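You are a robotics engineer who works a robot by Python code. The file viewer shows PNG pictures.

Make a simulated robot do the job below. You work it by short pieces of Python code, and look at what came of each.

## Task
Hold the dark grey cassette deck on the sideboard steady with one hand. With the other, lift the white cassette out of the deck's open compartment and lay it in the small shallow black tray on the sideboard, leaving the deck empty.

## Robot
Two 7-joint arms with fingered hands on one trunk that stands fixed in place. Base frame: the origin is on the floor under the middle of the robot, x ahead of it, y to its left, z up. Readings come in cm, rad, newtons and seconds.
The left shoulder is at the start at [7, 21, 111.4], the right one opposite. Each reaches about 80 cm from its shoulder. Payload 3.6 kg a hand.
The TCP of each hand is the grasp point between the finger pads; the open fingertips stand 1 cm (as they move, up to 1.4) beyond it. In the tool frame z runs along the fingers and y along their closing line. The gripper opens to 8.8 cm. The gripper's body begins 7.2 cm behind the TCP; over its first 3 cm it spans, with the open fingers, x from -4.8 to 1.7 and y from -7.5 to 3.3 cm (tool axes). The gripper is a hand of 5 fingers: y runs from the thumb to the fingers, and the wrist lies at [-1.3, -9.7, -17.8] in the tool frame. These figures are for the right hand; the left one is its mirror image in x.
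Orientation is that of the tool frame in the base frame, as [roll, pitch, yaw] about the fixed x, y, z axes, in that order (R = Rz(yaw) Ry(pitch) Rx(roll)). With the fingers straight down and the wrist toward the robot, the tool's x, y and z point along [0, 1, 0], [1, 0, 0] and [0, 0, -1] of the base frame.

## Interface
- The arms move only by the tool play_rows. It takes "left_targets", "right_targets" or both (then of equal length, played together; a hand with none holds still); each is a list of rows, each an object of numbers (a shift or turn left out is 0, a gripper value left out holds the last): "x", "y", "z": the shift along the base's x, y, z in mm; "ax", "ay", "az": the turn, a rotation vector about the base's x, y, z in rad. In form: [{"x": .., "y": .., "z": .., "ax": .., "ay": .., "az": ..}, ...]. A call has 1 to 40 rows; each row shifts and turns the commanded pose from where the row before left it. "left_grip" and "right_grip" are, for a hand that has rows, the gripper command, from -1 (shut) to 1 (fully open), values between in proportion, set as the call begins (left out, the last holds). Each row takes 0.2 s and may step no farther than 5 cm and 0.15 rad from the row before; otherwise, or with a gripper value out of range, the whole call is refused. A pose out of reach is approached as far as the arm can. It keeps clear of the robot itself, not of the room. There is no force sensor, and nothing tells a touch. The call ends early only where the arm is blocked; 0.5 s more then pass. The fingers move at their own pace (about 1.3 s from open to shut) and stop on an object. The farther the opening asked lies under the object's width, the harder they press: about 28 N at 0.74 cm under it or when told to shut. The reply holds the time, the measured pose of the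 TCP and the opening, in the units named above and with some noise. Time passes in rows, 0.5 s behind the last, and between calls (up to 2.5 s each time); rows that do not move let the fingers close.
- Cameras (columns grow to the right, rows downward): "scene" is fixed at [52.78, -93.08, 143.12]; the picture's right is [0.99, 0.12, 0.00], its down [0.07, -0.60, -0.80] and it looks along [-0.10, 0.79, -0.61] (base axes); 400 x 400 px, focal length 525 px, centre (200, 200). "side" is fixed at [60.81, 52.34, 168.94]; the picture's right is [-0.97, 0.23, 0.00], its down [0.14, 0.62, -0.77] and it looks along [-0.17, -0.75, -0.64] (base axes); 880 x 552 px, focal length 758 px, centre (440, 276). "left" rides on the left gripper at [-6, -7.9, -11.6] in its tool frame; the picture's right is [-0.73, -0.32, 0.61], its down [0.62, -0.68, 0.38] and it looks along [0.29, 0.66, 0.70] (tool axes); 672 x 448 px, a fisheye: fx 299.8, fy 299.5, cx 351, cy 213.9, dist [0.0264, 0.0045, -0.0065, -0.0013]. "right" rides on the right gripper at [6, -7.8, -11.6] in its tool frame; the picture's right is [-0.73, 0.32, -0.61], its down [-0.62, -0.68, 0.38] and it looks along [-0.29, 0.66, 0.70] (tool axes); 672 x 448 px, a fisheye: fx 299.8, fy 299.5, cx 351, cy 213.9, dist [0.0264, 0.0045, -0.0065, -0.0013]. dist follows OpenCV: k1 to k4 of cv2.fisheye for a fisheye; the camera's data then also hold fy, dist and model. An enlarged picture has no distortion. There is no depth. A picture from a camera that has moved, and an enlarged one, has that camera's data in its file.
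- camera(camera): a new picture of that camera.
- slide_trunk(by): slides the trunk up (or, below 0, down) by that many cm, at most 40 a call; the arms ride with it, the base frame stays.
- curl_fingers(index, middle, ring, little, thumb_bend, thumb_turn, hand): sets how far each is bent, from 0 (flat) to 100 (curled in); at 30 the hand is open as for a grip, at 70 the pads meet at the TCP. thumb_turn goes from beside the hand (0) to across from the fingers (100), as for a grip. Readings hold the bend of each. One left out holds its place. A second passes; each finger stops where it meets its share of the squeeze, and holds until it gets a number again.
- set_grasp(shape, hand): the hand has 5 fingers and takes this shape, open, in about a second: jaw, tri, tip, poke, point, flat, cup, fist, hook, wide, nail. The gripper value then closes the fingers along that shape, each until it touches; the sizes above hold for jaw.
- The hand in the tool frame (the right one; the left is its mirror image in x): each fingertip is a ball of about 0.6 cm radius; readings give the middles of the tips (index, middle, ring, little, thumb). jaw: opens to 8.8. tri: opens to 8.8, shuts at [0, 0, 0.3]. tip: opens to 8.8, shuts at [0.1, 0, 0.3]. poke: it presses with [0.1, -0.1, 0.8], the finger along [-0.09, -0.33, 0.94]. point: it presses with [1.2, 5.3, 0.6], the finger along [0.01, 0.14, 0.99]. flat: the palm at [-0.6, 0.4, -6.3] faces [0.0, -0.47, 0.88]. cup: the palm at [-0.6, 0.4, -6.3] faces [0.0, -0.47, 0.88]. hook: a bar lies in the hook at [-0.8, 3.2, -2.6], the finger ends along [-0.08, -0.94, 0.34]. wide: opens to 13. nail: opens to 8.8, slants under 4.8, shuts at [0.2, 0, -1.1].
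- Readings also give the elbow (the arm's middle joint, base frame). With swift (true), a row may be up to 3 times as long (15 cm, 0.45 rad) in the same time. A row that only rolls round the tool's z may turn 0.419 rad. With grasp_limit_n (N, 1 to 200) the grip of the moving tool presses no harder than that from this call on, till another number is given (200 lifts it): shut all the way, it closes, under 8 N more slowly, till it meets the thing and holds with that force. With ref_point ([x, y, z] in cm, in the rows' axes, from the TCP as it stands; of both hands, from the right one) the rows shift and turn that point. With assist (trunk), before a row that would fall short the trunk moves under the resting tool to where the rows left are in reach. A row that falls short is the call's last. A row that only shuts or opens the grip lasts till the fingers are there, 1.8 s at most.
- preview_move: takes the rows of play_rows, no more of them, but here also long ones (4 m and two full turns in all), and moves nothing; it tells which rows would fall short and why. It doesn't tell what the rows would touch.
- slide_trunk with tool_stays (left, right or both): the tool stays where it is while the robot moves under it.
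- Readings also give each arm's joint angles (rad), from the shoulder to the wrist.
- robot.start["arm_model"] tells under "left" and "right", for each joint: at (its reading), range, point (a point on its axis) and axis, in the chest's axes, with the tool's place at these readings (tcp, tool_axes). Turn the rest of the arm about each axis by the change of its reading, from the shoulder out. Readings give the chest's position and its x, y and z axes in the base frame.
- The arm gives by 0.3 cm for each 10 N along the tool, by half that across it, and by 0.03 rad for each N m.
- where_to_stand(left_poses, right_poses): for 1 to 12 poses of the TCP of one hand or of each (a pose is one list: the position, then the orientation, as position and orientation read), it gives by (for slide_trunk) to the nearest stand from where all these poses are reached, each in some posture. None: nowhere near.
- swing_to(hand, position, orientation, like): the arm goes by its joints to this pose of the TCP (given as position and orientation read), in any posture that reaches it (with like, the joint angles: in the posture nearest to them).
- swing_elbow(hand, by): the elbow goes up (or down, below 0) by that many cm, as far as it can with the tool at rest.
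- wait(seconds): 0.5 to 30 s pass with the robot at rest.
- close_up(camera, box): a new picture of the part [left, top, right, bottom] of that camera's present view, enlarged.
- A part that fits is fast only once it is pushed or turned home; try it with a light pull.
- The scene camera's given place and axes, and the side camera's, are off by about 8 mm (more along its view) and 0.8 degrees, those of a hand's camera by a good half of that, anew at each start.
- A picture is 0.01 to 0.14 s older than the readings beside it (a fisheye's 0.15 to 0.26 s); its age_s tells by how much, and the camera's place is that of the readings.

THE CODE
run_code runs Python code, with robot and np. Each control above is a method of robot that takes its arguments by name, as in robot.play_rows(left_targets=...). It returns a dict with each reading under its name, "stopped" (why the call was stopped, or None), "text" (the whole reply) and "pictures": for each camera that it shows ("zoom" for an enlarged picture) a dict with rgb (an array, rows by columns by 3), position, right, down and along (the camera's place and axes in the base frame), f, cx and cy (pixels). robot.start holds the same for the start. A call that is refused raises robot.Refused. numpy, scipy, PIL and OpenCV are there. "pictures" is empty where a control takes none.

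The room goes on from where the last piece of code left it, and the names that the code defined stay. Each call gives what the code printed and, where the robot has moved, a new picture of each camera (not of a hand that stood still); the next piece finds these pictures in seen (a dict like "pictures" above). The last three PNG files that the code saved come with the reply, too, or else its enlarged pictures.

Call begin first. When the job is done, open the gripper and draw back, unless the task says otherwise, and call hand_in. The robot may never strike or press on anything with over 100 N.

Request:
begin()

```text
The code runs in /workdir/runs/start0.
time: 0.0
left_position: [55.96, -10.95, 110.17]
left_orientation: [3.14, -0.003, 1.569]
left_grip_width: 8.77
left_shape: jaw
left_bend: [30.0, 30.0, 30.0, 30.0, 30.0, 97.0]
left_fingertips: [[-0.5, 4.88, 0.22], [0.94, 5.02, 0.26], [2.3, 5.03, -0.03], [3.61, 4.84, -1.58], [-0.03, -4.98, 0.1]]
left_joint angles: [2.093, -0.007, -1.681, 1.33, 1.454, -1.433, 1.353]
left_elbow: [33.93, 17.84, 126.53]
right_position: [32.02, -46.86, 106.32]
right_orientation: [3.137, -0.01, 1.569]
right_grip_width: 8.77
right_shape: jaw
right_bend: [30.0, 30.0, 30.0, 30.0, 30.0, 97.0]
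right_fingertips: [[0.57, 4.88, 0.21], [-0.87, 4.97, 0.27], [-2.24, 4.95, 0.02], [-3.58, 4.82, -1.63], [0.07, -5.02, 0.05]]
right_joint angles: [1.004, 2.367, -0.892, 2.19, 2.084, -0.874, -0.059]
right_elbow: [-9.07, -43.81, 123.95]
trunk travel left (down, up): [-65.0, 29.0]
chest position: [2.29, -0.25, 111.61]
chest axes: [[0.9998, -0.0004, -0.02], [0.0004, 1.0, 0.0019], [0.02, -0.0019, 0.9998]]
at 0 s; pictures: scene, right, left, side
```

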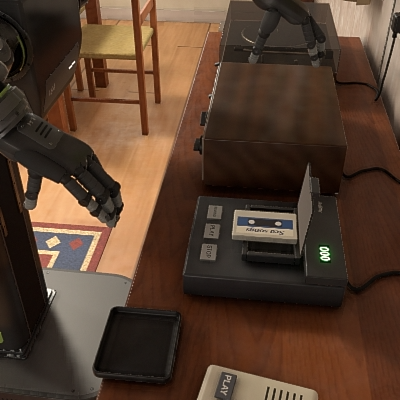

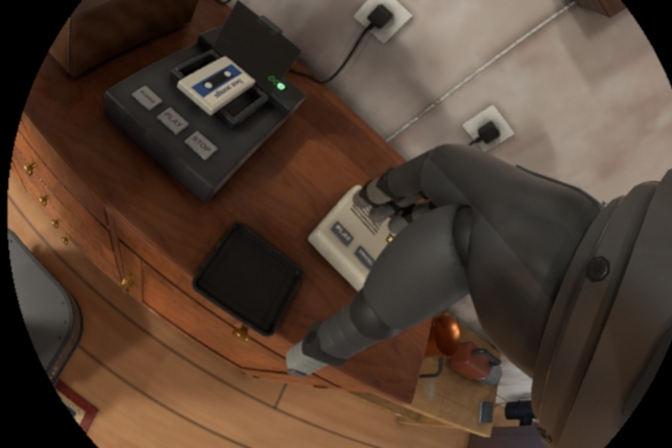

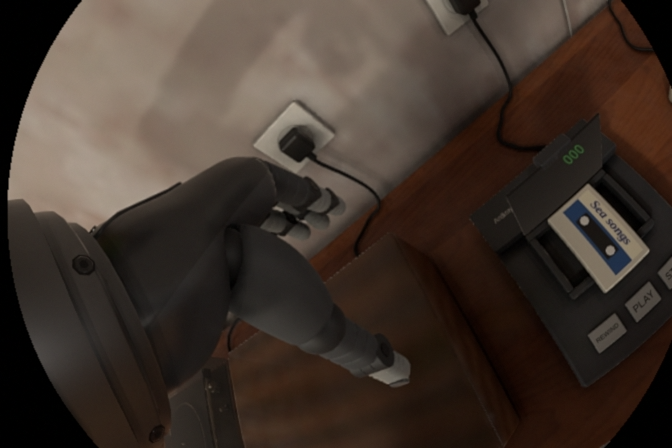

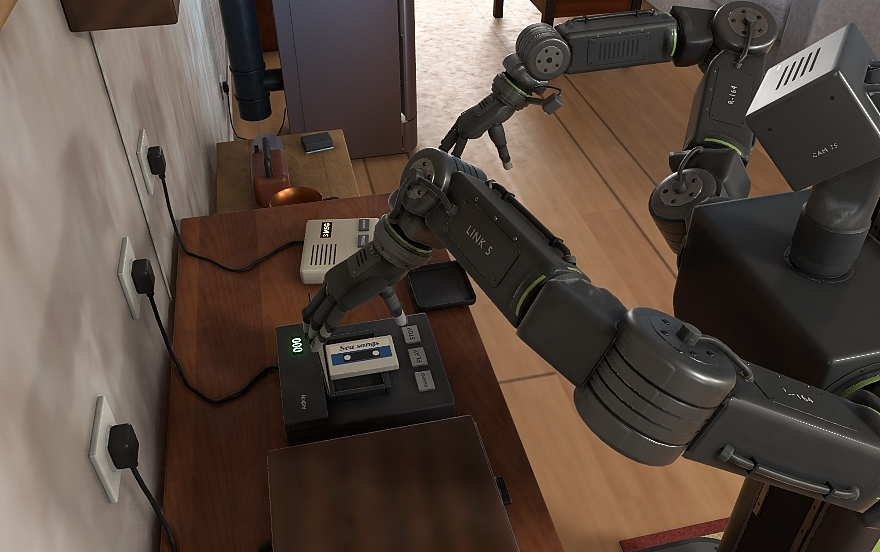

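```python
import numpy as np, cv2
from PIL import Image
print(robot.start.keys())
print(robot.start['arm_model'])
for k,v in robot.start['pictures'].items():
    print(k,{a:b for a,b in v.items() if a!='rgb'})
z1=robot.close_up(camera='scene',box=[170,150,360,340])
z2=robot.close_up(camera='side',box=[260,290,480,450])
z3=robot.close_up(camera='left',box=[460,90,672,390])
for z in (z1,z2,z3):
    print({a:b for a,b in z['pictures']['zoom'].items() if a!='rgb'}, z['pictures']['zoom']['rgb'].shape)
```

```text
dict_keys(['stopped', 'text', 'time', 'left_position', 'left_orientation', 'left_grip_width', 'left_shape', 'left_bend', 'left_fingertips', 'left_joint angles', 'left_elbow', 'right_position', 'right_orientation', 'right_grip_width', 'right_shape', 'right_bend', 'right_fingertips', 'right_joint angles', 'right_elbow', 'trunk travel left (down, up)', 'chest position', 'chest axes', 'pictures', 'arm_model'])
{'left': {'at': [2.09248, -0.00663, -1.68128, 1.32977, 1.45316, -1.43222, 1.35298], 'range': [[-1.15192, 2.96706], [-0.40143, 2.56563], [-2.56563, 2.56563], [0.03491, 2.51327], [-2.86234, 2.86234], [-1.41372, 1.41372], [-3.00197, 3.00197]], 'point': [[4.78, 14.44, -0.15], [4.78, 21.24, -0.16], [12.67, 21.18, 4.59], [31.21, 18.17, 15.38], [35.97, 9.83, 17.18], [41.0, -9.31, 17.77], [44.5, -9.31, 13.52]], 'axis': [[0.0, -1.0, 0.0019], [-0.5156, 0.0016, 0.8568], [-0.8568, 0.0057, -0.5156], [0.5131, 0.1087, -0.8514], [-0.2542, 0.9667, -0.0298], [-0.754, -0.2174, -0.6199], [-0.6351, -0.0003, 0.7725]], 'slides': [False, False, False, False, False, False, False], 'tcp': [51.44, -10.57, 0.41], 'tool_axes': [[-0.0012, 1.0, -0.0006], [0.9991, 0.0012, 0.0423], [0.0423, -0.0005, -0.9991]]}, 'right': {'at': [1.00374, 2.36667, -0.89099, 2.19039, 2.08462, -0.87458, -0.05952], 'range':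 [[-1.15192, 2.96706], [-0.40143, 2.56563], [-2.56563, 2.56563], [0.03491, 2.51327], [-2.86234, 2.86234], [-1.41372, 1.41372], [-3.00197, 3.00197]], 'point': [[4.78, -14.03, -0.09], [4.78, -20.82, -0.08], [-0.84, -27.26, 3.35], [-11.64, -43.88, 12.1], [-2.43, -46.91, 13.33], [17.35, -47.82, 13.15], [20.84, -47.79, 8.9]], 'axis': [[0.0, -1.0, 0.0019], [-0.5201, -0.0016, -0.8541], [-0.6102, -0.699, 0.3729], [0.0289, 0.4507, 0.8922], [0.9989, -0.046, -0.0091], [-0.0464, -0.9979, -0.0452], [0.6353, 0.0055, -0.7722]], 'slides': [False, False, False, False, False, False, False], 'tcp': [27.78, -46.43, -4.19], 'tool_axes': [[0.0005, 1.0, 0.0075], [0.9991, -0.0008, 0.0426], [0.0426, 0.0075, -0.9991]]}}
scene {'position': array([ 52.78, -93.08, 143.12]), 'right': array([0.9927, 0.1208, 0.    ]), 'down': array([ 0.0732, -0.6017, -0.7954]), 'along': array([-0.0961,  0.7895, -0.6061]), 'f': 524.7, 'cx': 200.0, 'cy': 200.0, 'age_s': 0.044}
right {'position': array([ 24.36, -40.89, 118.08]), 'right': array([ 0.3213, -0.7341,  0.5982]), 'down': array([-0.6801, -0.6184, -0.3936]), 'along': array([ 0.6589, -0.2804, -0.6979]), 'f': 299.8, 'cx': 351.0, 'cy': 213.9, 'fy': 299.5, 'dist': array([ 0.0264,  0.0045, -0.0065, -0.0013]), 'model': 'fisheye', 'age_s': 0.212}
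left {'position': array([ 48.02, -16.93, 121.8 ]), 'right': array([-0.3206, -0.7238, -0.6111]), 'down': array([-0.6808,  0.6245, -0.3826]), 'along': array([ 0.6585,  0.2934, -0.6929]), 'f': 299.8, 'cx': 351.0, 'cy': 213.9, 'fy': 299.5, 'dist': array([ 0.0264,  0.0045, -0.0065, -0.0013]), 'model': 'fisheye', 'age_s': 0.179}
side {'position': array([ 60.81,  52.34, 168.94]), 'right': array([-0.9742,  0.2258,  0.    ]), 'down': array([ 0.1437,  0.6199, -0.7714]), 'along': array([-0.1742, -0.7514, -0.6364]), 'f': 758.3, 'cx': 440.0, 'cy': 276.0, 'age_s': 0.032}
{'position': array([ 52.78, -93.08, 143.12]), 'right': array([0.9927, 0.1208, 0.    ]), 'down': array([ 0.0732, -0.6017, -0.7954]), 'along': array([-0.0961,  0.7895, -0.6061]), 'f': 1104.6, 'cx': 63.2, 'cy': 105.3, 'age_s': 0.044} (400, 400, 3)
{'position': array([ 60.81,  52.34, 168.94]), 'right': array([-0.9742,  0.2258,  0.    ]), 'down': array([ 0.1437,  0.6199, -0.7714]), 'along': array([-0.1742, -0.7514, -0.6364]), 'f': 2616.1, 'cx': 681.5, 'cy': -48.3, 'age_s': 0.032} (552, 880, 3)
{'position': array([ 48.02, -16.93, 121.8 ]), 'right': array([-0.3206, -0.7238, -0.6111]), 'down': array([-0.6808,  0.6245, -0.3826]), 'along': array([ 0.6585,  0.2934, -0.6929]), 'f': 156.7, 'cx': 335.8, 'cy': 335.8, 'age_s': 0.179} (672, 672, 3)
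at 0 s; pictures: 002_zoom.png, 003_zoom.png, 004_zoom.png
```

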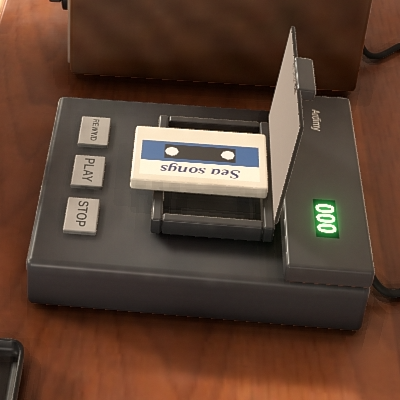

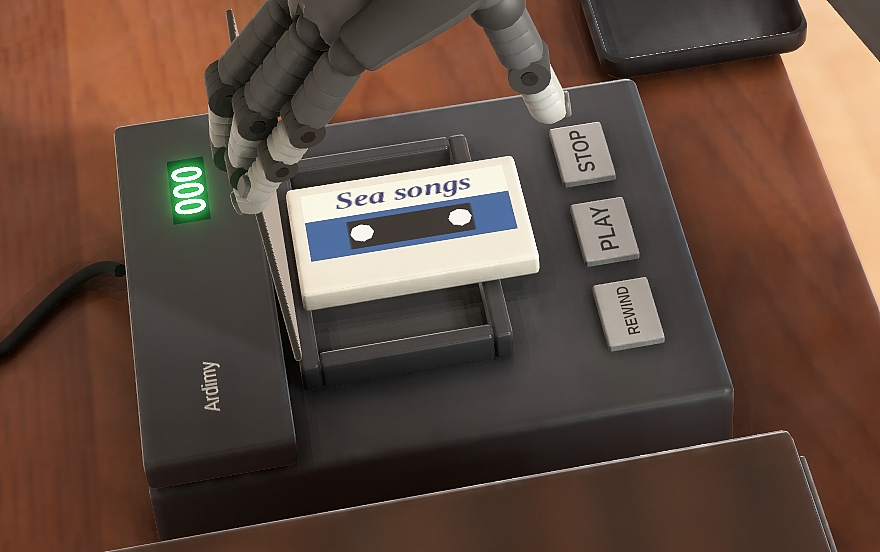

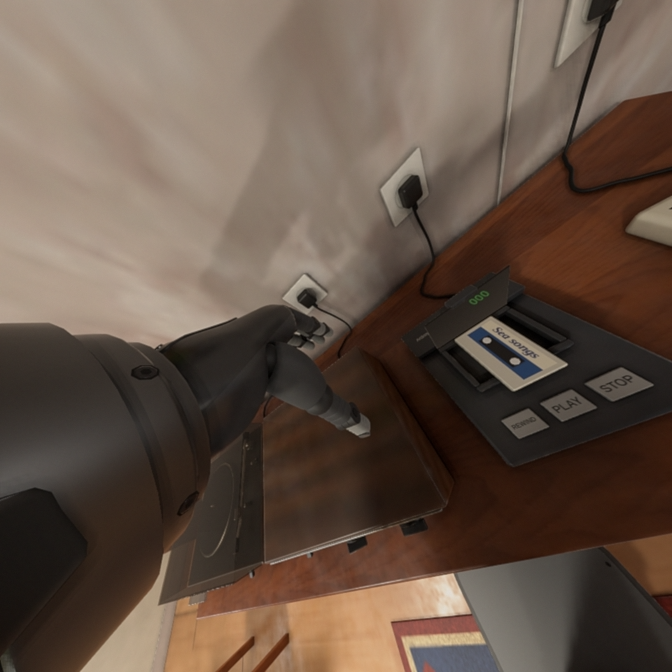

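```python
def ray(c,u,v):
    if c.get('model')=='fisheye':
        K=np.array([[c['f'],0,c['cx']],[0,c['fy'],c['cy']],[0,0,1]])
        p=cv2.fisheye.undistortPoints(np.array([[[u,v]]],float),K,np.array(c['dist']))[0,0]
        a,b=p
    else:
        a=(u-c['cx'])/c['f']; b=(v-c['cy'])/c['f']
    d=c['along']+a*c['right']+b*c['down']
    return np.array(c['position'],float), d/np.linalg.norm(d)
def proj(c,P):
    d=np.array(P,float)-c['position']
    x,y,z=d@c['right'],d@c['down'],d@c['along']
    if c.get('model')=='fisheye':
        r=np.hypot(x,y); th=np.arctan2(r,z); k=c['dist']
        thd=th*(1+k[0]*th**2+k[1]*th**4+k[2]*th**6+k[3]*th**8)
        return np.array([c['cx']+c['f']*thd*x/r,c['cy']+c['fy']*thd*y/r])
    return np.array([c['cx']+c['f']*x/z,c['cy']+c['f']*y/z])
def tri(*obs):
    A=np.zeros((3,3));b=np.zeros(3);rs=[]
    for c,u,v in obs:
        o,d=ray(c,u,v);M=np.eye(3)-np.outer(d,d);A+=M;b+=M@o;rs.append((o,M))
    P=np.linalg.solve(A,b)
    return P.round(2),[round(float(np.linalg.norm(M@(P-o))),2) for o,M in rs]
def onz(c,u,v,z):
    o,d=ray(c,u,v); return (o+d*(z-o[2])/d[2]).round(2)
Z1=z1['pictures']['zoom'];Z2=z2['pictures']['zoom'];Z3=z3['pictures']['zoom']
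S=robot.start['pictures']
pts={'cas -x-y':[(Z1,131,180),(Z2,513,156),(Z3,568,365)],
'cas -x+y':[(Z1,136,126),(Z2,539,261),(Z3,515,390)],
'cas +x+y':[(Z1,266,134),(Z2,304,297),(Z3,455,341)],
'cas +x-y':[(Z1,267,189),(Z2,287,192),(Z3,492,316)],
'STOP':[(Z1,81,214),(Z2,582,151),(Z3,618,383)],
'PLAY':[(Z1,88,169),(Z2,604,229),(Z3,567,405)],
'REW':[(Z1,94,129),(Z2,628,312),(Z3,524,423)],
'deck -x+y':[(Z1,60,98),(Z2,732,388),(Z3,512,465)],
'deck -x-y':[(Z1,27,263),(Z2,635,80)],
'000':[(Z1,325,218),(Z2,188,191)],
}
for k,v in pts.items(): print(k,tri(*v), tri(*v[:2]))
for n in ['left','right']:
    Image.fromarray(S[n]['rgb']).resize((1344,896),Image.LANCZOS).save(f'{n}.png')
z4=robot.close_up(camera='scene',box=[80,280,200,400]);Z4=z4['pictures']['zoom']
Image.fromarray(Z4['rgb']).resize((800,800),Image.LANCZOS).save('tray.png')
```

```text
cas -x-y (array([ 49.56, -30.32,  88.46]), [0.72, 0.35, 0.43]) (array([ 49.76, -30.45,  88.54]), [0.52, 0.52])
cas -x+y (array([ 49.59, -23.9 ,  88.52]), [0.62, 0.29, 0.34]) (array([ 49.76, -23.92,  88.55]), [0.45, 0.45])
cas +x+y (array([ 59.62, -23.84,  88.59]), [0.82, 0.44, 0.48]) (array([ 59.82, -24.01,  88.74]), [0.6, 0.6])
cas +x-y (array([ 59.63, -30.44,  88.55]), [0.73, 0.42, 0.32]) (array([ 59.78, -30.44,  88.65]), [0.57, 0.57])
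STOP (array([ 46.09, -32.24,  86.35]), [0.64, 0.27, 0.37]) (array([ 46.28, -32.27,  86.37]), [0.45, 0.45])
PLAY (array([ 46.1 , -27.04,  86.42]), [0.62, 0.26, 0.41]) (array([ 46.3 , -27.15,  86.45]), [0.43, 0.43])
REW (array([ 46.11, -21.97,  86.46]), [0.59, 0.26, 0.38]) (array([ 46.29, -22.09,  86.47]), [0.41, 0.41])
deck -x+y (array([ 42.75, -17.25,  85.93]), [0.58, 0.31, 0.36]) (array([ 42.89, -17.45,  85.92]), [0.42, 0.42])
deck -x-y (array([ 42.83, -37.12,  85.67]), [0.51, 0.51]) (array([ 42.83, -37.12,  85.67]), [0.51, 0.51])
000 (array([ 63.98, -32.3 ,  87.9 ]), [0.57, 0.57]) (array([ 63.98, -32.3 ,  87.9 ]), [0.57, 0.57])
at 0 s; pictures: left.png, right.png, tray.png
```

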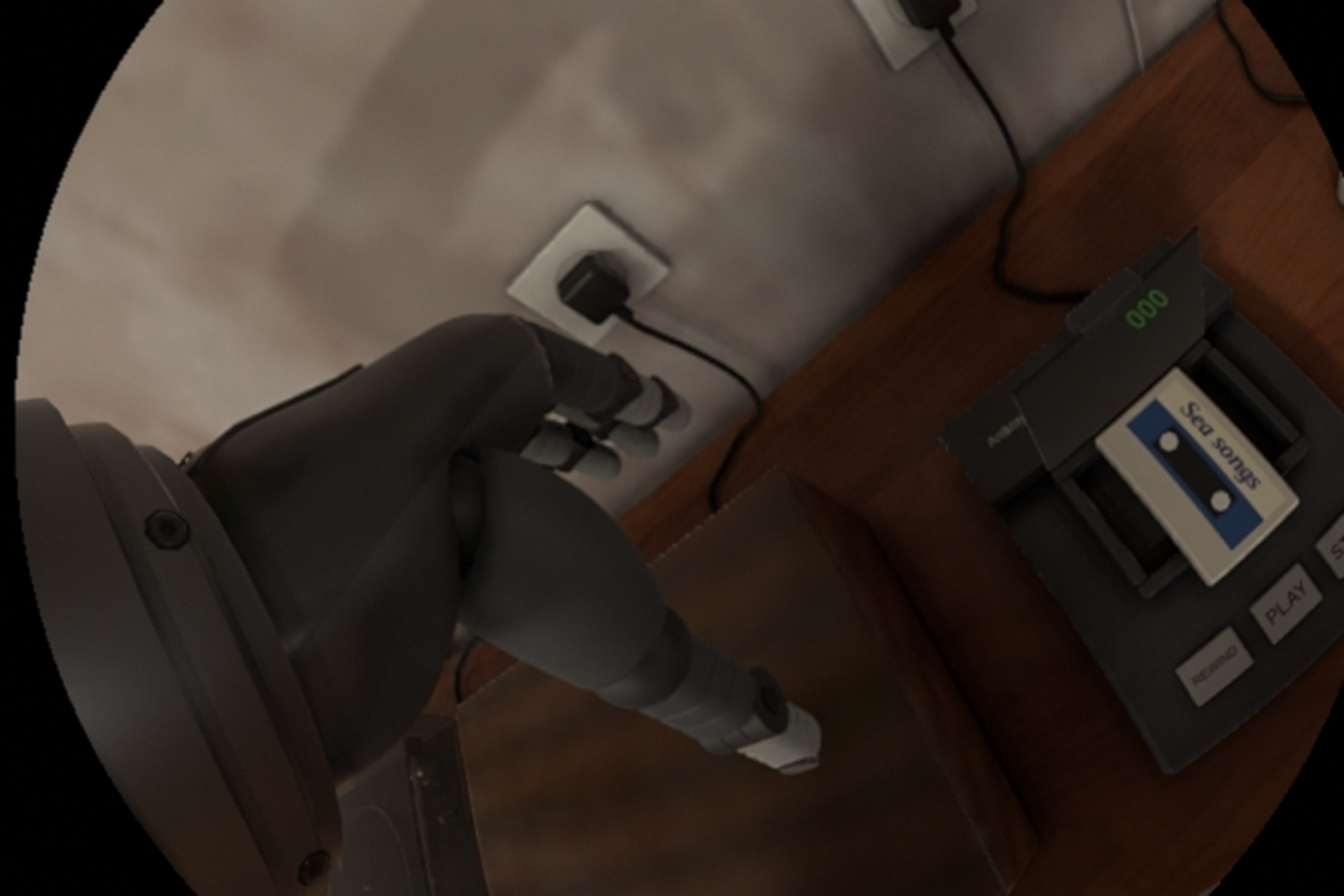

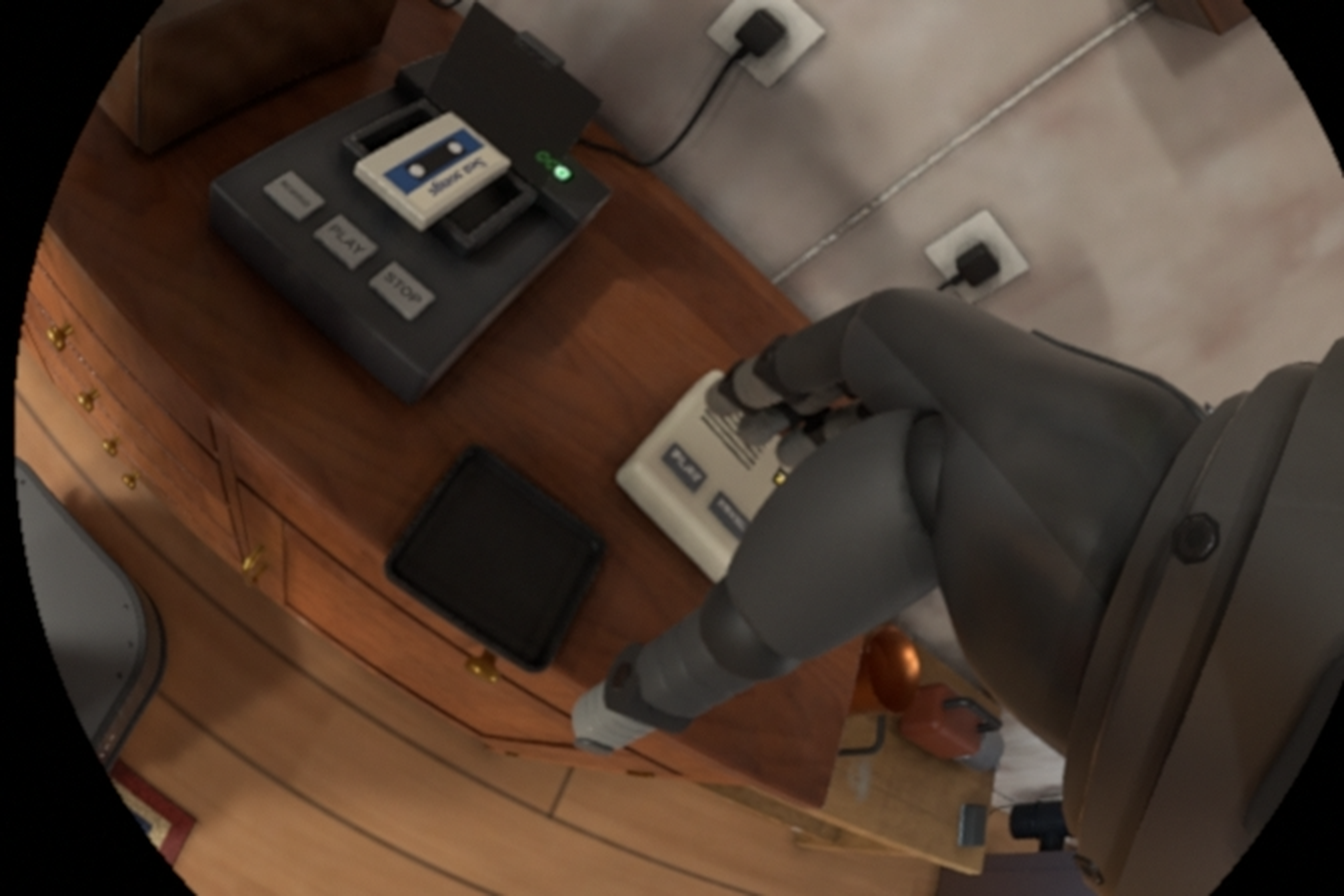

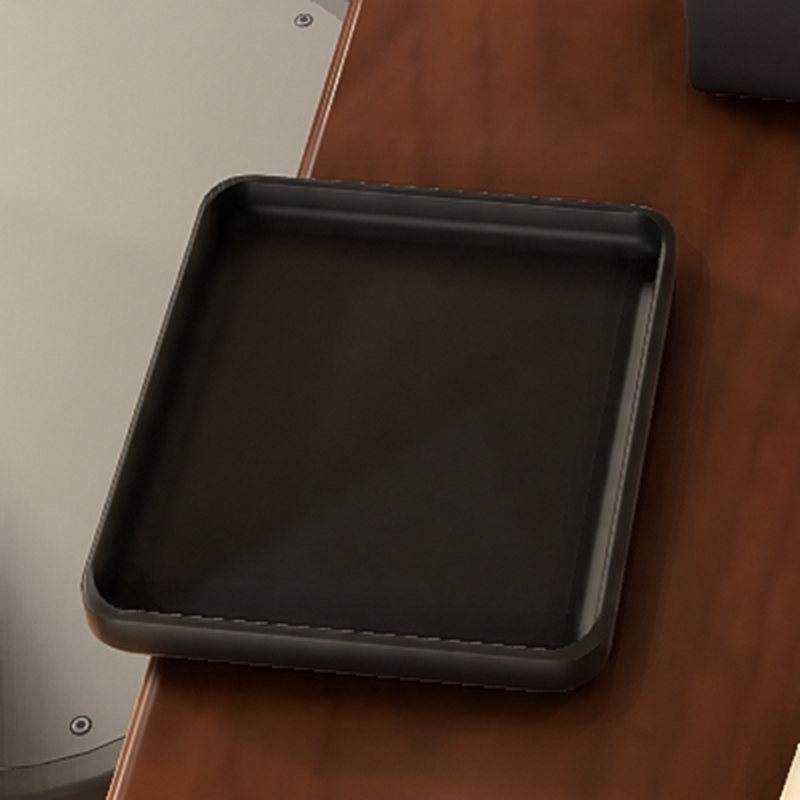

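```python
z5=robot.close_up(camera='side',box=[380,240,500,330]);Z5=z5['pictures']['zoom']
z6=robot.close_up(camera='right',box=[170,200,330,350]);Z6=z6['pictures']['zoom']
z7=robot.close_up(camera='right',box=[95,0,315,210]);Z7=z7['pictures']['zoom']
for z in (Z5,Z6,Z7):
    print({a:b for a,b in z.items() if a!='rgb'}, z['rgb'].shape)
```

```text
{'position': array([ 60.81,  52.34, 168.94]), 'right': array([-0.9742,  0.2258,  0.    ]), 'down': array([ 0.1437,  0.6199, -0.7714]), 'along': array([-0.1742, -0.7514, -0.6364]), 'f': 4650.9, 'cx': 440.0, 'cy': 220.8, 'age_s': 0.032} (552, 880, 3)
{'position': array([ 24.36, -40.89, 118.08]), 'right': array([ 0.3213, -0.7341,  0.5982]), 'down': array([-0.6801, -0.6184, -0.3936]), 'along': array([ 0.6589, -0.2804, -0.6979]), 'f': 1008.8, 'cx': 742.6, 'cy': 82.8, 'age_s': 0.212} (672, 672, 3)
{'position': array([ 24.36, -40.89, 118.08]), 'right': array([ 0.3213, -0.7341,  0.5982]), 'down': array([-0.6801, -0.6184, -0.3936]), 'along': array([ 0.6589, -0.2804, -0.6979]), 'f': 502.0, 'cx': 732.4, 'cy': 645.5, 'age_s': 0.212} (672, 672, 3)
at 0 s; pictures: 006_zoom.png, 007_zoom.png, 008_zoom.png
```

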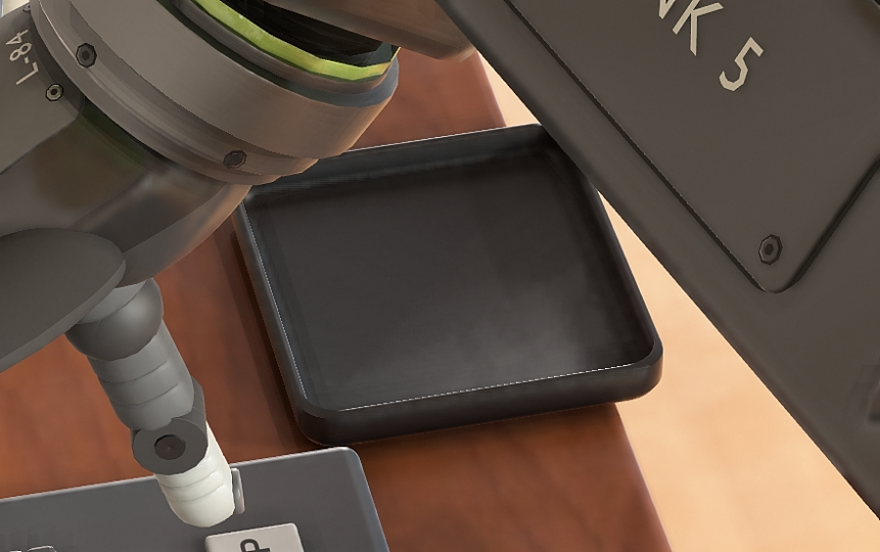

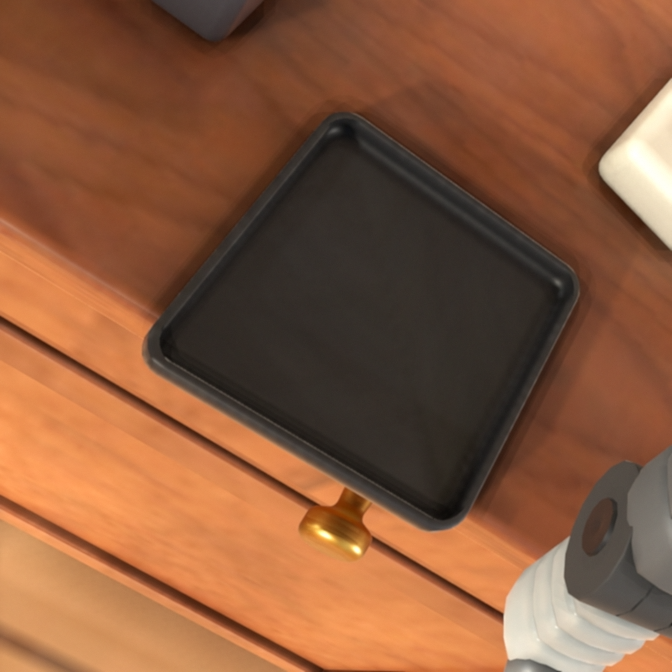

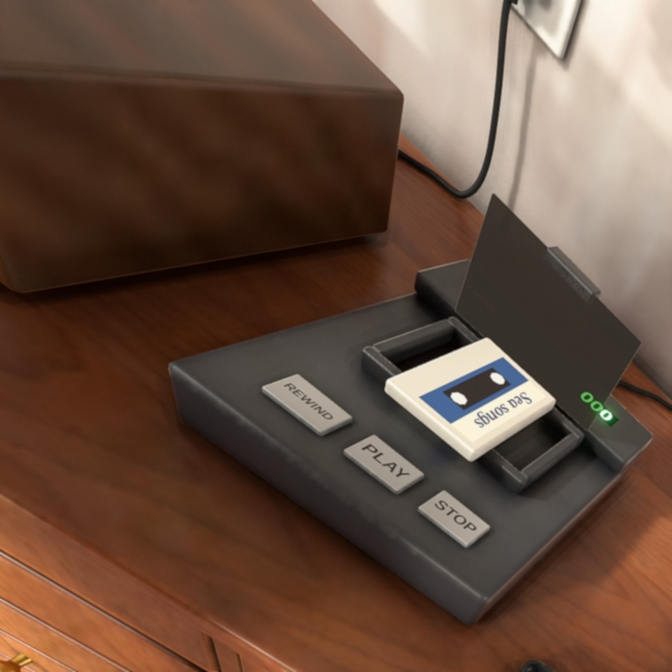

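```python
from scipy.optimize import least_squares
from scipy.spatial.transform import Rotation as Rot
L0=S['left'];R0=S['right']
for c,n in ((Z1,'scene'),(Z4,'scene'),(S['scene'],'scene'),(Z2,'side'),(Z5,'side'),(S['side'],'side'),(Z3,'left'),(L0,'left'),(Z6,'right'),(Z7,'right'),(R0,'right')): c['name']=n
pts={'cas -x-y':[(Z1,131,180),(Z2,513,156),(L0,649.5,249.5),(Z7,471,449)],
'cas -x+y':[(Z1,136,126),(Z2,539,261),(L0,605,291.5),(Z7,386,381)],
'cas +x+y':[(Z1,266,134),(Z2,304,297),(L0,548,219.5),(Z7,488,338)],
'cas +x-y':[(Z1,267,189),(Z2,287,192),(L0,588.5,184),(Z7,555,399)],
'hub -x':[(Z1,171.5,151),(Z2,460,217),(L0,610,250.5),(Z7,458.5,399)],
'hub +x':[(Z1,228.5,155),(Z2,362,233),(L0,584.5,220.5),(Z7,497,378.5)],
'STOP':[(Z1,81,214),(Z2,582,151),(Z3,618,383),(Z7,454,517)],
'PLAY':[(Z1,88,169),(Z2,604,229),(L0,643,301.5),(Z7,384,462)],
'REW':[(Z1,94,129),(Z2,628,312),(L0,607,333),(Z7,307,402)],
'deck -x+y':[(Z1,60,98),(Z2,732,388),(L0,585,385),(Z7,170,365)],
'deck -x-y':[(Z1,27,263),(Z2,635,80),(Z7,485,598)],
'deck +x-y top':[(Z1,374,274),(Z2,115,128),(Z7,652,436)],
'deck +x+y top':[(Z1,348,98),(Z2,146,474),(L0,471,218)],
'lid top +y':[(Z1,293,27),(Z7,494,195),(L0,507,196)],
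'lid top -y':[(Z1,302,124),(Z7,640,343),(L0,598,114),(Z2,230,10)],
'tray +x+y':[(Z4,335,107),(Z5,305,414),(Z6,343,113)],
'tray -x+y':[(Z4,110,90),(Z5,660,360),(Z6,146,350)],
'tray +x-y':[(Z4,298,325),(Z6,578,280)],
'tray -x-y':[(Z4,44,305),(Z6,448,526)],
'box -x-y bot':[(Z1,72,72),(Z7,18,292)],
'box +x-y bot':[(Z1,355,91),(Z7,387,232)],
'box +x-y top':[(S['scene'],347,146),(Z7,403,95),(L0,392,234),(S['side'],268,450)],
'box -x-y top':[(S['scene'],203,137),(Z2,788,432),(L0,520,420)],
'deck -x-y bot':[(Z1,29,302),(Z7,472,623)],
}
names=['scene','side','left','right']
def corr(c,p):
    d=dict(c);R=Rot.from_rotvec(p[3:]).as_matrix()
    d['position']=c['position']+p[:3]
    for k in ('right','down','along'): d[k]=R@c[k]
    return d
keys=list(pts)
def res(x):
    cp={n:x[6*i:6*i+6] for i,n in enumerate(names)};r=[]
    for n in names:
        s=1 if n in('scene','side') else .55
        r+=list(cp[n][:3]/(0.6*s))+list(cp[n][3:]/(0.010*s))
    for j,k in enumerate(keys):
        P=x[24+3*j:27+3*j]
        for c,u,v in pts[k]:
            o,d=ray(corr(c,cp[c['name']]),u,v)
            r+=list(np.cross(d,P-o)/(0.25 if k.startswith(('tray','box')) else 0.1))
    return np.array(r)
x0=np.r_[np.zeros(24),np.concatenate([tri(*pts[k])[0] for k in keys])]
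sol=least_squares(res,x0,loss='soft_l1')
CP={n:sol.x[6*i:6*i+6] for i,n in enumerate(names)}
for n in names: print(n,CP[n].round(3))
for j,k in enumerate(keys): print(k,tri(*[(corr(c,CP[c['name']]),u,v) for c,u,v in pts[k]]))
```

```text
scene [-0.466  1.812 -0.493  0.     0.012 -0.005]
side [ 0.229  0.113  0.153 -0.001  0.002  0.002]
left [ 0.146 -0.035  0.137  0.002 -0.003  0.005]
right [-0.09  -0.201 -0.057 -0.004 -0.    -0.   ]
cas -x-y (array([ 49.56, -29.91,  89.35]), [0.16, 0.03, 0.07, 0.19])
cas -x+y (array([ 49.57, -23.6 ,  89.21]), [0.04, 0.02, 0.02, 0.06])
cas +x+y (array([ 59.5 , -23.69,  89.28]), [0.05, 0.08, 0.02, 0.06])
cas +x-y (array([ 59.44, -29.96,  89.29]), [0.06, 0.01, 0.03, 0.08])
hub -x (array([ 52.4 , -26.61,  89.42]), [0.01, 0.04, 0.05, 0.03])
hub +x (array([ 56.63, -26.63,  89.41]), [0.03, 0.03, 0.01, 0.02])
STOP (array([ 46.08, -31.81,  87.17]), [0.01, 0.05, 0.06, 0.07])
PLAY (array([ 46.09, -26.73,  87.17]), [0.02, 0.07, 0.05, 0.04])
REW (array([ 46.09, -21.72,  87.16]), [0.01, 0.07, 0.04, 0.04])
deck -x+y (array([ 42.79, -17.08,  86.65]), [0.05, 0.06, 0.08, 0.03])
deck -x-y (array([ 42.74, -36.61,  86.61]), [0.02, 0.09, 0.1])
deck +x-y top (array([ 66.48, -36.76,  88.24]), [0.03, 0.04, 0.05])
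deck +x+y top (array([ 66.5 , -16.82,  88.1 ]), [0.06, 0.07, 0.09])
lid top +y (array([ 60.86, -20.74,  97.32]), [0.04, 0.03, 0.03])
lid top -y (array([ 60.76, -32.9 ,  97.46]), [0.12, 0.11, 0.01, 0.04])
tray +x+y (array([ 42.99, -41.43,  83.68]), [0.14, 0.13, 0.17])
tray -x+y (array([ 32.95, -41.46,  83.68]), [0.09, 0.06, 0.12])
tray +x-y (array([ 43.04, -52.27,  83.73]), [0.12, 0.12])
tray -x-y (array([ 33.07, -52.34,  83.66]), [0.03, 0.03])
box -x-y bot (array([42.83, -8.56, 83.24]), [0.0, 0.0])
box +x-y bot (array([68.54, -8.7 , 83.08]), [0.01, 0.01])
box +x-y top (array([68.38, -8.7 , 93.62]), [0.13, 0.05, 0.24, 0.18])
box -x-y top (array([43.21, -9.74, 93.54]), [0.95, 0.93, 1.47])
deck -x-y bot (array([ 42.82, -36.73,  82.78]), [0.06, 0.06])
at 0 s; pictures: none, as the robot has not moved
```

```python
def Rdown(yawdeg):
    return Rot.from_euler('z',np.radians(yawdeg))*Rot.from_matrix(np.array([[0,1,0],[1,0,0],[0,0,-1.]]).T)
def eul(R): return [float(a) for a in R.as_euler('xyz')]
state=dict(robot.start)
def pose(h,st=None):
    st=st or state
    return np.array(st[h+'_position']),Rot.from_euler('xyz',st[h+'_orientation'])
def rows_to(p0,R0,p1,R1,step=2.5,astep=0.1,n=None):
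    dp=np.array(p1,float)-p0; dr=(R1*R0.inv()).as_rotvec()
    n=n or max(1,int(np.ceil(max(np.linalg.norm(dp)/step,np.linalg.norm(dr)/astep))))
    return [dict(x=float(dp[0]*10/n),y=float(dp[1]*10/n),z=float(dp[2]*10/n),ax=float(dr[0]/n),ay=float(dr[1]/n),az=float(dr[2]/n)) for _ in range(n)]
LP=[47,-18.4,87.3]+eul(Rdown(-15))
print(robot.where_to_stand(left_poses=[LP,[47,-18.4,100]+eul(Rdown(-15))],right_poses=[[54.5,-26.8,88.8]+eul(Rdown(90)),[54.5,-26.8,100]+eul(Rdown(90)),[38,-47,83.5]+eul(Rdown(0)),[38,-47,95]+eul(Rdown(0))])['text'])
p,R=pose('left')
r=rows_to(p,R,[47,-18.4,100],Rdown(-15))+rows_to(np.array([47,-18.4,100]),Rdown(-15),LP[:3],Rdown(-15))
print(robot.preview_move(left_targets=r)['text'])
p,R=pose('right')
r=rows_to(p,R,[52,-38,102],Rdown(90))+rows_to(np.array([52,-38,102]),Rdown(90),[54.5,-26.8,88.8],Rdown(90))
print(len(r),robot.preview_move(right_targets=r)['text'])
```

```text
by: 0.0
every row is in reach
left fingertips at the last pose, as now bent (base frame): [[51.4, -20.0, 87.0], [51.8, -18.6, 86.9], [52.2, -17.3, 87.2], [52.3, -16.0, 88.8], [41.9, -16.9, 87.1]]
23 right hand would fall short: row 16 (row 16: joint 5, 6 at its end (1 is at the shoulder); short by 0.6 cm and 0.052 rad; another posture of the arm reaches the last pose; with assist the robot looks for a place from which the rows are in reach)
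right fingertips at the last pose, as now bent (base frame): [[53.9, -21.8, 88.5], [55.3, -21.7, 88.4], [56.7, -21.7, 88.7], [58.0, -21.9, 90.3], [54.4, -31.7, 88.6]]
at 0 s; pictures: scene, side
```

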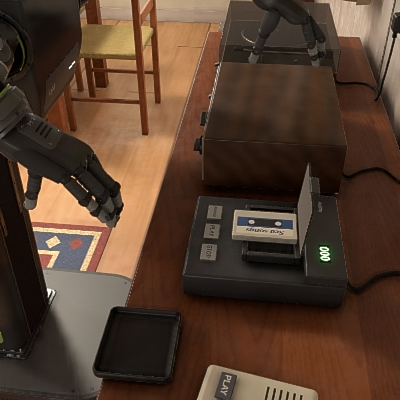

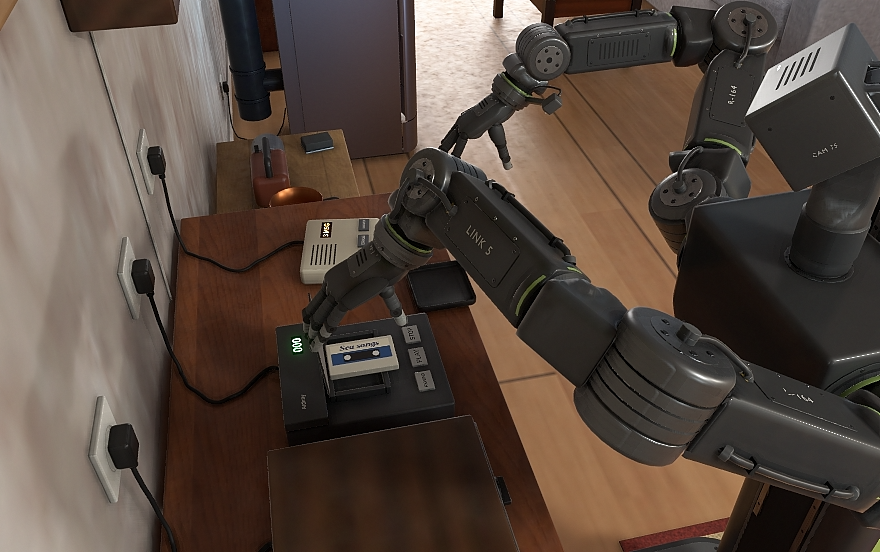

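```python
AM=robot.start['arm_model']
CH=np.array(robot.start['chest position']);CA=np.array(robot.start['chest axes'])
def fk(h,q,dz=0):
    m=AM[h];R=np.eye(3);t=np.zeros(3);P=[]
    for i in range(7):
        a=np.array(m['axis'][i]);a/=np.linalg.norm(a);p=np.array(m['point'][i])
        P.append(R@p+t)
        Ri=Rot.from_rotvec(a*(q[i]-m['at'][i])).as_matrix()
        t=R@(p-Ri@p)+t;R=R@Ri
    tcp=R@np.array(m['tcp'])+t; T=R@np.array(m['tool_axes']).T
    o=CH+[0,0,dz]
    return o+CA.T@tcp, Rot.from_matrix(CA.T@T), [o+CA.T@p for p in P]
print(fk('right',AM['right']['at'])[0],eul(fk('right',AM['right']['at'])[1]))
print(fk('left',AM['left']['at'])[0],eul(fk('left',AM['left']['at'])[1]))
def ik(h,p,R,q0,dz=0):
    rg=np.array(AM[h]['range'])
    def f(q):
        a,B,_=fk(h,q,dz);return np.r_[a-p,30*(B*R.inv()).as_rotvec(),0.01*(q-q0)]
    s=least_squares(f,np.clip(q0,rg[:,0]+1e-3,rg[:,1]-1e-3),bounds=(rg[:,0],rg[:,1]))
    return s.x,np.linalg.norm(s.fun[:6])
rng=np.random.default_rng(0);rg=np.array(AM['right']['range'])
for name,p,R in (('pick',np.array([54.5,-26.8,88.8]),Rdown(90)),('place',np.array([38,-47,83.5]),Rdown(0))):
  for dz in (0,10):
    out=[]
    for i in range(30):
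        q,e=ik('right',p,R,rng.uniform(rg[:,0],rg[:,1]),dz)
        if e<0.1: out.append((min((q-rg[:,0]).min(),(rg[:,1]-q).min()),q))
    out.sort(key=lambda a:-a[0]);print(name,dz)
    for m,q in out[:7]: print('  ',round(m,2),q.round(2),fk('right',q,dz)[2][3].round(0))
```

```text
[ 29.962072 -46.683151 106.777021] [3.1189854575271836, -0.009397970466336725, 1.5697372935309817]
[ 53.723684 -10.841355 110.971035] [3.119279575031914, -0.0013445421513942346, 1.5715775236322527]
pick 0
   0.18 [ 1.58  0.93 -1.74  1.29 -0.88  1.23  1.77] [ 28. -44. 111.]
   0.0 [-1.15  2.39  0.63  1.29 -0.3   1.04  1.45] [ 30. -41. 119.]
   0.0 [-1.15  2.39  0.63  1.29 -0.3   1.04  1.45] [ 30. -41. 119.]
   0.0 [-1.15  2.39  0.63  1.29 -0.3   1.04  1.45] [ 30. -41. 119.]
   0.0 [ 2.01  0.73 -2.57  1.29 -0.24  1.03  1.42] [ 30. -40. 119.]
   0.0 [-1.04  2.57  0.29  1.29  0.09  1.02  1.21] [ 31. -37. 122.]
   0.0 [ 2.01 -0.02  2.57  1.29  1.16  1.4   0.66] [ 36. -22. 122.]
pick 10
   0.37 [ 1.49  0.83 -1.95  1.16 -0.72  1.05  1.54] [ 30. -42. 118.]
   0.31 [ 1.36  0.85 -1.73  1.16  2.26 -1.11 -1.53] [ 29. -42. 116.]
   0.16 [ 1.12  0.84 -1.28  1.16 -1.17  1.26  1.71] [ 28. -42. 112.]
   0.13 [ 1.08  0.84 -1.22  1.16 -1.21  1.28  1.72] [ 27. -42. 112.]
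   0.08 [ 1.01  0.81 -1.09  1.16  1.84 -1.33 -1.41] [ 27. -42. 110.]
   0.0 [ 1.71 -0.07  2.43  1.16  1.42  1.41  0.57] [ 38. -21. 124.]
   0.0 [ 1.71 -0.07  2.43  1.16  1.42  1.41  0.57] [ 38. -21. 124.]
place 0
   0.46 [ 0.13  1.98 -0.85  2.05 -2.23  0.19 -2.2 ] [  8. -50. 122.]
   0.46 [ 0.2   1.96 -0.89  2.05  0.99 -0.22  0.84] [  7. -50. 121.]
   0.46 [ 0.21  1.96 -0.9   2.05  1.   -0.23  0.82] [  7. -50. 121.]
   0.46 [-0.05  2.06 -0.76  2.05  0.39 -0.12  1.54] [ 10. -49. 124.]
   0.46 [-0.07  2.07 -0.75  2.05  0.28 -0.12  1.65] [ 10. -49. 124.]
   0.46 [-0.09  2.08 -0.75  2.05  0.18 -0.11  1.76] [ 10. -49. 124.]
   0.46 [-0.12  2.1  -0.73  2.05 -0.01 -0.11  1.96] [ 11. -49. 125.]
place 10
   0.63 [-0.2   1.72 -0.66  1.88  0.26 -0.22  1.43] [ 10. -52. 124.]
   0.63 [ 0.13  1.68 -0.94  1.88  0.47 -0.24  1.18] [  9. -52. 123.]
   0.63 [ 0.17  1.68 -0.98  1.88  0.48 -0.24  1.16] [  8. -52. 123.]
   0.63 [ 0.4   1.67 -1.19  1.88  0.56 -0.26  1.06] [  8. -52. 122.]
   0.63 [ 0.49  1.66 -1.27  1.88  0.58 -0.26  1.03] [  8. -52. 122.]
   0.54 [-0.61  0.95  0.41  1.88  0.98 -0.82  0.04] [ -1. -47. 106.]
   0.47 [ 1.37  1.67 -2.09  1.88 -2.39  0.31 -2.35] [  6. -52. 120.]
at 0 s; pictures: none, as the robot has not moved
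```

```python
def upd(r):
    global state
    state={**state,**{k:v for k,v in r.items() if k not in('pictures',)}}
    if r.get('stopped'): print('STOPPED',r['stopped'])
    return r
def tips(h,st=None):
    st=st or state
    p,R=pose(h,st);return (p+R.apply(np.array(st[h+'_fingertips']))).round(2)
print('L tips side',[proj(S['side'],t).round(1) for t in tips('left')])
print('R tips side',[proj(S['side'],t).round(1) for t in tips('right')])
print('L tips scene',[proj(S['scene'],t).round(1) for t in tips('left')])
print('R tips scene',[proj(S['scene'],t).round(1) for t in tips('right')])
r=upd(robot.slide_trunk(by=10));print(r['text'])
p,R=pose('left')
r=rows_to(p,R,[47,-18.4,100],Rdown(-15))+rows_to(np.array([47,-18.4,100]),Rdown(-15),LP[:3],Rdown(-15))
print(robot.preview_move(left_targets=r)['text'])
p,R=pose('right')
r=rows_to(p,R,[52,-38,102],Rdown(90))+rows_to(np.array([52,-38,102]),Rdown(90),[54.5,-26.8,102],Rdown(90))+rows_to(np.array([54.5,-26.8,102]),Rdown(90),[54.5,-26.8,88.8],Rdown(90))
print(len(r),robot.preview_move(right_targets=r)['text'])
```

```text
L tips side [array([311.9, 328.8]), array([312., 338.]), array([312.8, 344.5]), array([314.3, 342.3]), array([398.8, 317.6])]
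R tips side [array([446.5, 172.5]), array([443.9, 168.3]), array([442. , 162.5]), array([440.9, 149.1]), array([506.6, 162.9])]
L tips scene [array([311.9,  61.3]), array([312.3,  58.1]), array([312.2,  53.1]), array([311.9,  40.8]), array([250.2,  56.6])]
R tips scene [array([112.8, 200.9]), array([110.5, 209.1]), array([107., 215.]), array([100.8, 210.9]), array([ 29. , 196.4])]
time: 1.8
left_position: [55.95, -11.14, 120.03]
left_orientation: [3.14, -0.004, 1.571]
left_grip_width: 8.77
left_shape: jaw
left_bend: [30.0, 30.0, 30.0, 30.0, 30.0, 97.0]
left_fingertips: [[-0.5, 4.88, 0.22], [0.94, 5.02, 0.26], [2.3, 5.03, -0.03], [3.61, 4.84, -1.58], [-0.03, -4.98, 0.1]]
left_joint angles: [2.093, -0.003, -1.679, 1.339, 1.45, -1.436, 1.358]
left_elbow: [33.84, 17.98, 136.33]
right_position: [32.2, -46.71, 116.22]
right_orientation: [3.138, -0.016, 1.569]
right_grip_width: 8.77
right_shape: jaw
right_bend: [30.0, 30.0, 30.0, 30.0, 30.0, 97.0]
right_fingertips: [[0.57, 4.88, 0.21], [-0.87, 4.97, 0.27], [-2.24, 4.95, 0.02], [-3.58, 4.82, -1.63], [0.07, -5.02, 0.05]]
right_joint angles: [1.011, 2.37, -0.899, 2.196, 2.086, -0.873, -0.059]
right_elbow: [-9.42, -44.2, 133.62]
trunk travel left (down, up): [-75.0, 19.0]
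chest position: [2.47, -0.29, 121.66]
chest axes: [[0.9998, 0.0, -0.0202], [0.0, 1.0, 0.002], [0.0202, -0.002, 0.9998]]
every row is in reach
left fingertips at the last pose, as now bent (base frame): [[51.3, -19.9, 87.2], [51.8, -18.5, 87.1], [52.1, -17.2, 87.4], [52.3, -15.9, 89.0], [41.9, -16.8, 87.2]]
27 every row is in reach
right fingertips at the last pose, as now bent (base frame): [[53.7, -22.0, 88.6], [55.1, -21.9, 88.5], [56.5, -21.9, 88.8], [57.8, -22.1, 90.4], [54.2, -31.9, 88.7]]
at 2 s; pictures: scene, right, left, side
```

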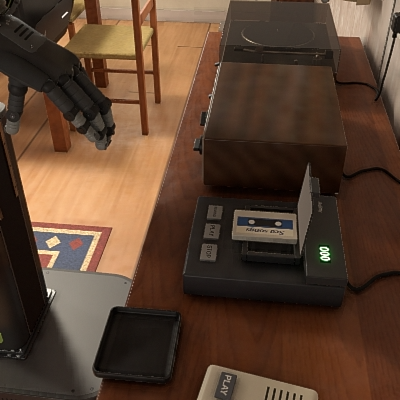

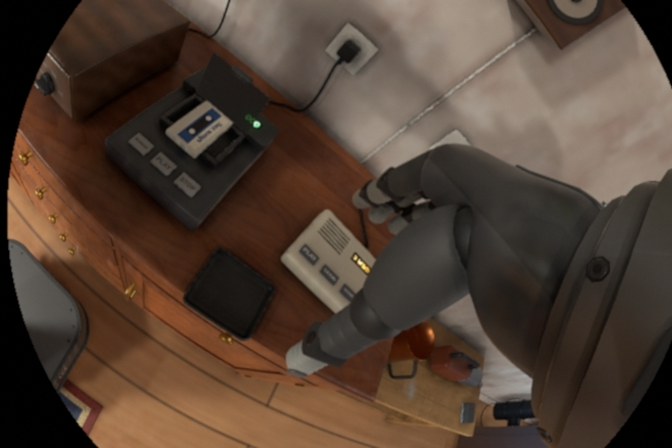

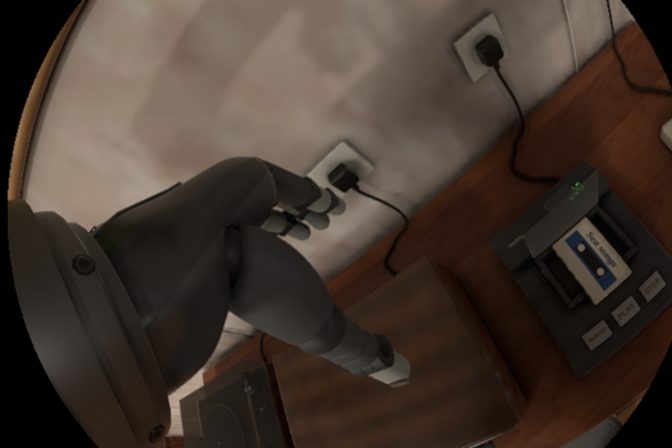

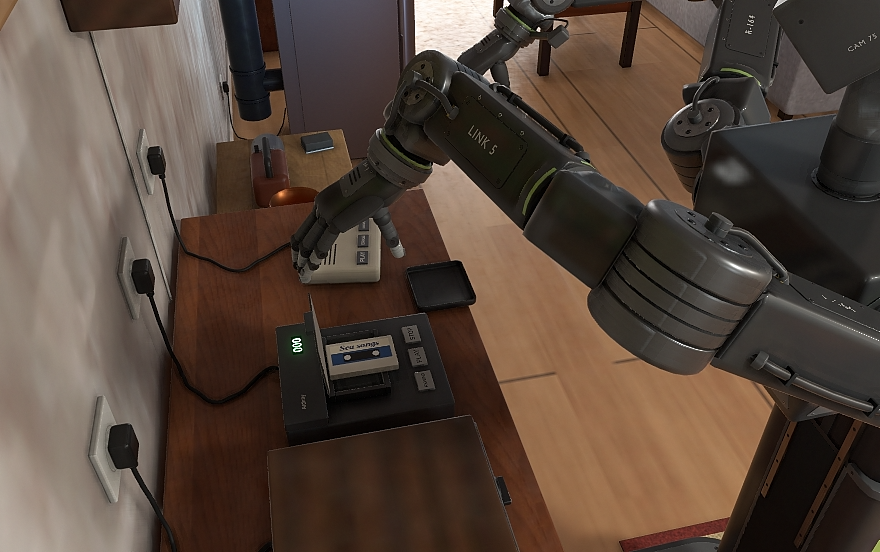

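```python
CMD={h:pose(h) for h in ('left','right')}
def go(h,p1,R1=None,step=2.5,astep=0.1,n=None,grip=None,hold=0,**kw):
    p0,R0=CMD[h];R1=R1 if R1 is not None else R0
    rows=rows_to(p0,R0,p1,R1,step,astep,n)+[dict(x=0)]*hold
    a={h+'_targets':rows}
    if grip is not None:a[h+'_grip']=grip
    r=upd(robot.play_rows(**a,**kw));CMD[h]=(np.array(p1,float),R1)
    p,R=pose(h)
    print(h,'t',r['time'],'pos',p,'err',(p-p1).round(2),'rot',(R*R1.inv()).as_rotvec().round(3),'w',r[h+'_grip_width'],'bend',r[h+'_bend'])
    return r
go('left',[47,-18.4,99],Rdown(-15),grip=0,hold=2)
go('right',[38,-47,96],Rdown(0),hold=2)
print(state['text'])
robot.wait(seconds=0.5)
A_l=robot.camera(camera='left')['pictures']['left'];A_r=robot.camera(camera='right')['pictures']['right']
def box(c,Ps,m=15):
    uv=np.array([proj(c,P) for P in Ps]);H,W=c['rgb'].shape[:2]
    return [int(max(0,uv[:,0].min()-m)),int(max(0,uv[:,1].min()-m)),int(min(W,uv[:,0].max()+m)),int(min(H,uv[:,1].max()+m))]
TR=[[32.6,-52.7,83.7],[43.4,-52.7,83.7],[43.4,-41.1,83.7],[32.6,-41.1,83.7]]
Z8=robot.close_up(camera='right',box=box(A_r,TR))['pictures']['zoom']
Z9=robot.close_up(camera='left',box=box(A_l,[[42.8,-17,86.6],[44,-33,87],[60,-33,88],[60,-17,88]],5))['pictures']['zoom']
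```

```text
left t 5.4 pos [ 46.69 -18.02  99.11] err [-0.31  0.38  0.11] rot [-0.006 -0.002  0.002] w 4.28 bend [50.0, 50.0, 50.0, 50.0, 51.0, 100.0]
right t 8.6 pos [ 37.61 -47.17  96.01] err [-0.39 -0.17  0.01] rot [ 0.002 -0.001 -0.002] w 8.77 bend [30.0, 30.0, 30.0, 30.0, 30.0, 97.0]
time: 8.6
left_position: [46.74, -18.05, 99.08]
left_orientation: [3.138, 0.005, 1.311]
left_grip_width: 4.28
left_shape: jaw
left_bend: [50.0, 50.0, 50.0, 50.0, 51.0, 100.0]
left_fingertips: [[-0.53, 2.84, 0.43], [0.89, 2.76, 0.29], [2.29, 2.82, -0.02], [3.56, 3.0, -1.02], [0.04, -2.87, 0.34]]
left_joint angles: [1.614, -0.112, -1.738, 1.632, 0.922, -1.374, 1.607]
left_elbow: [36.98, 14.65, 122.28]
right_position: [37.61, -47.17, 96.01]
right_orientation: [3.141, -0.002, 1.569]
right_grip_width: 8.77
right_shape: jaw
right_bend: [30.0, 30.0, 30.0, 30.0, 30.0, 97.0]
right_fingertips: [[0.57, 4.88, 0.21], [-0.87, 4.97, 0.27], [-2.24, 4.95, 0.02], [-3.58, 4.82, -1.63], [0.07, -5.02, 0.05]]
right_joint angles: [0.665, 2.007, -1.211, 2.149, 1.236, -0.342, 0.511]
right_elbow: [1.29, -50.04, 130.35]
right joints allow a turn about the tool's z of: [1.047, 0.0]
trunk travel left (down, up): [-75.0, 19.0]
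chest position: [2.57, -0.22, 121.63]
chest axes: [[0.9998, 0.0001, -0.0202], [0.0, 1.0, 0.0022], [0.0202, -0.0022, 0.9998]]
at 9 s; pictures: scene, right, left, side, 022_zoom.png, 023_zoom.png
```

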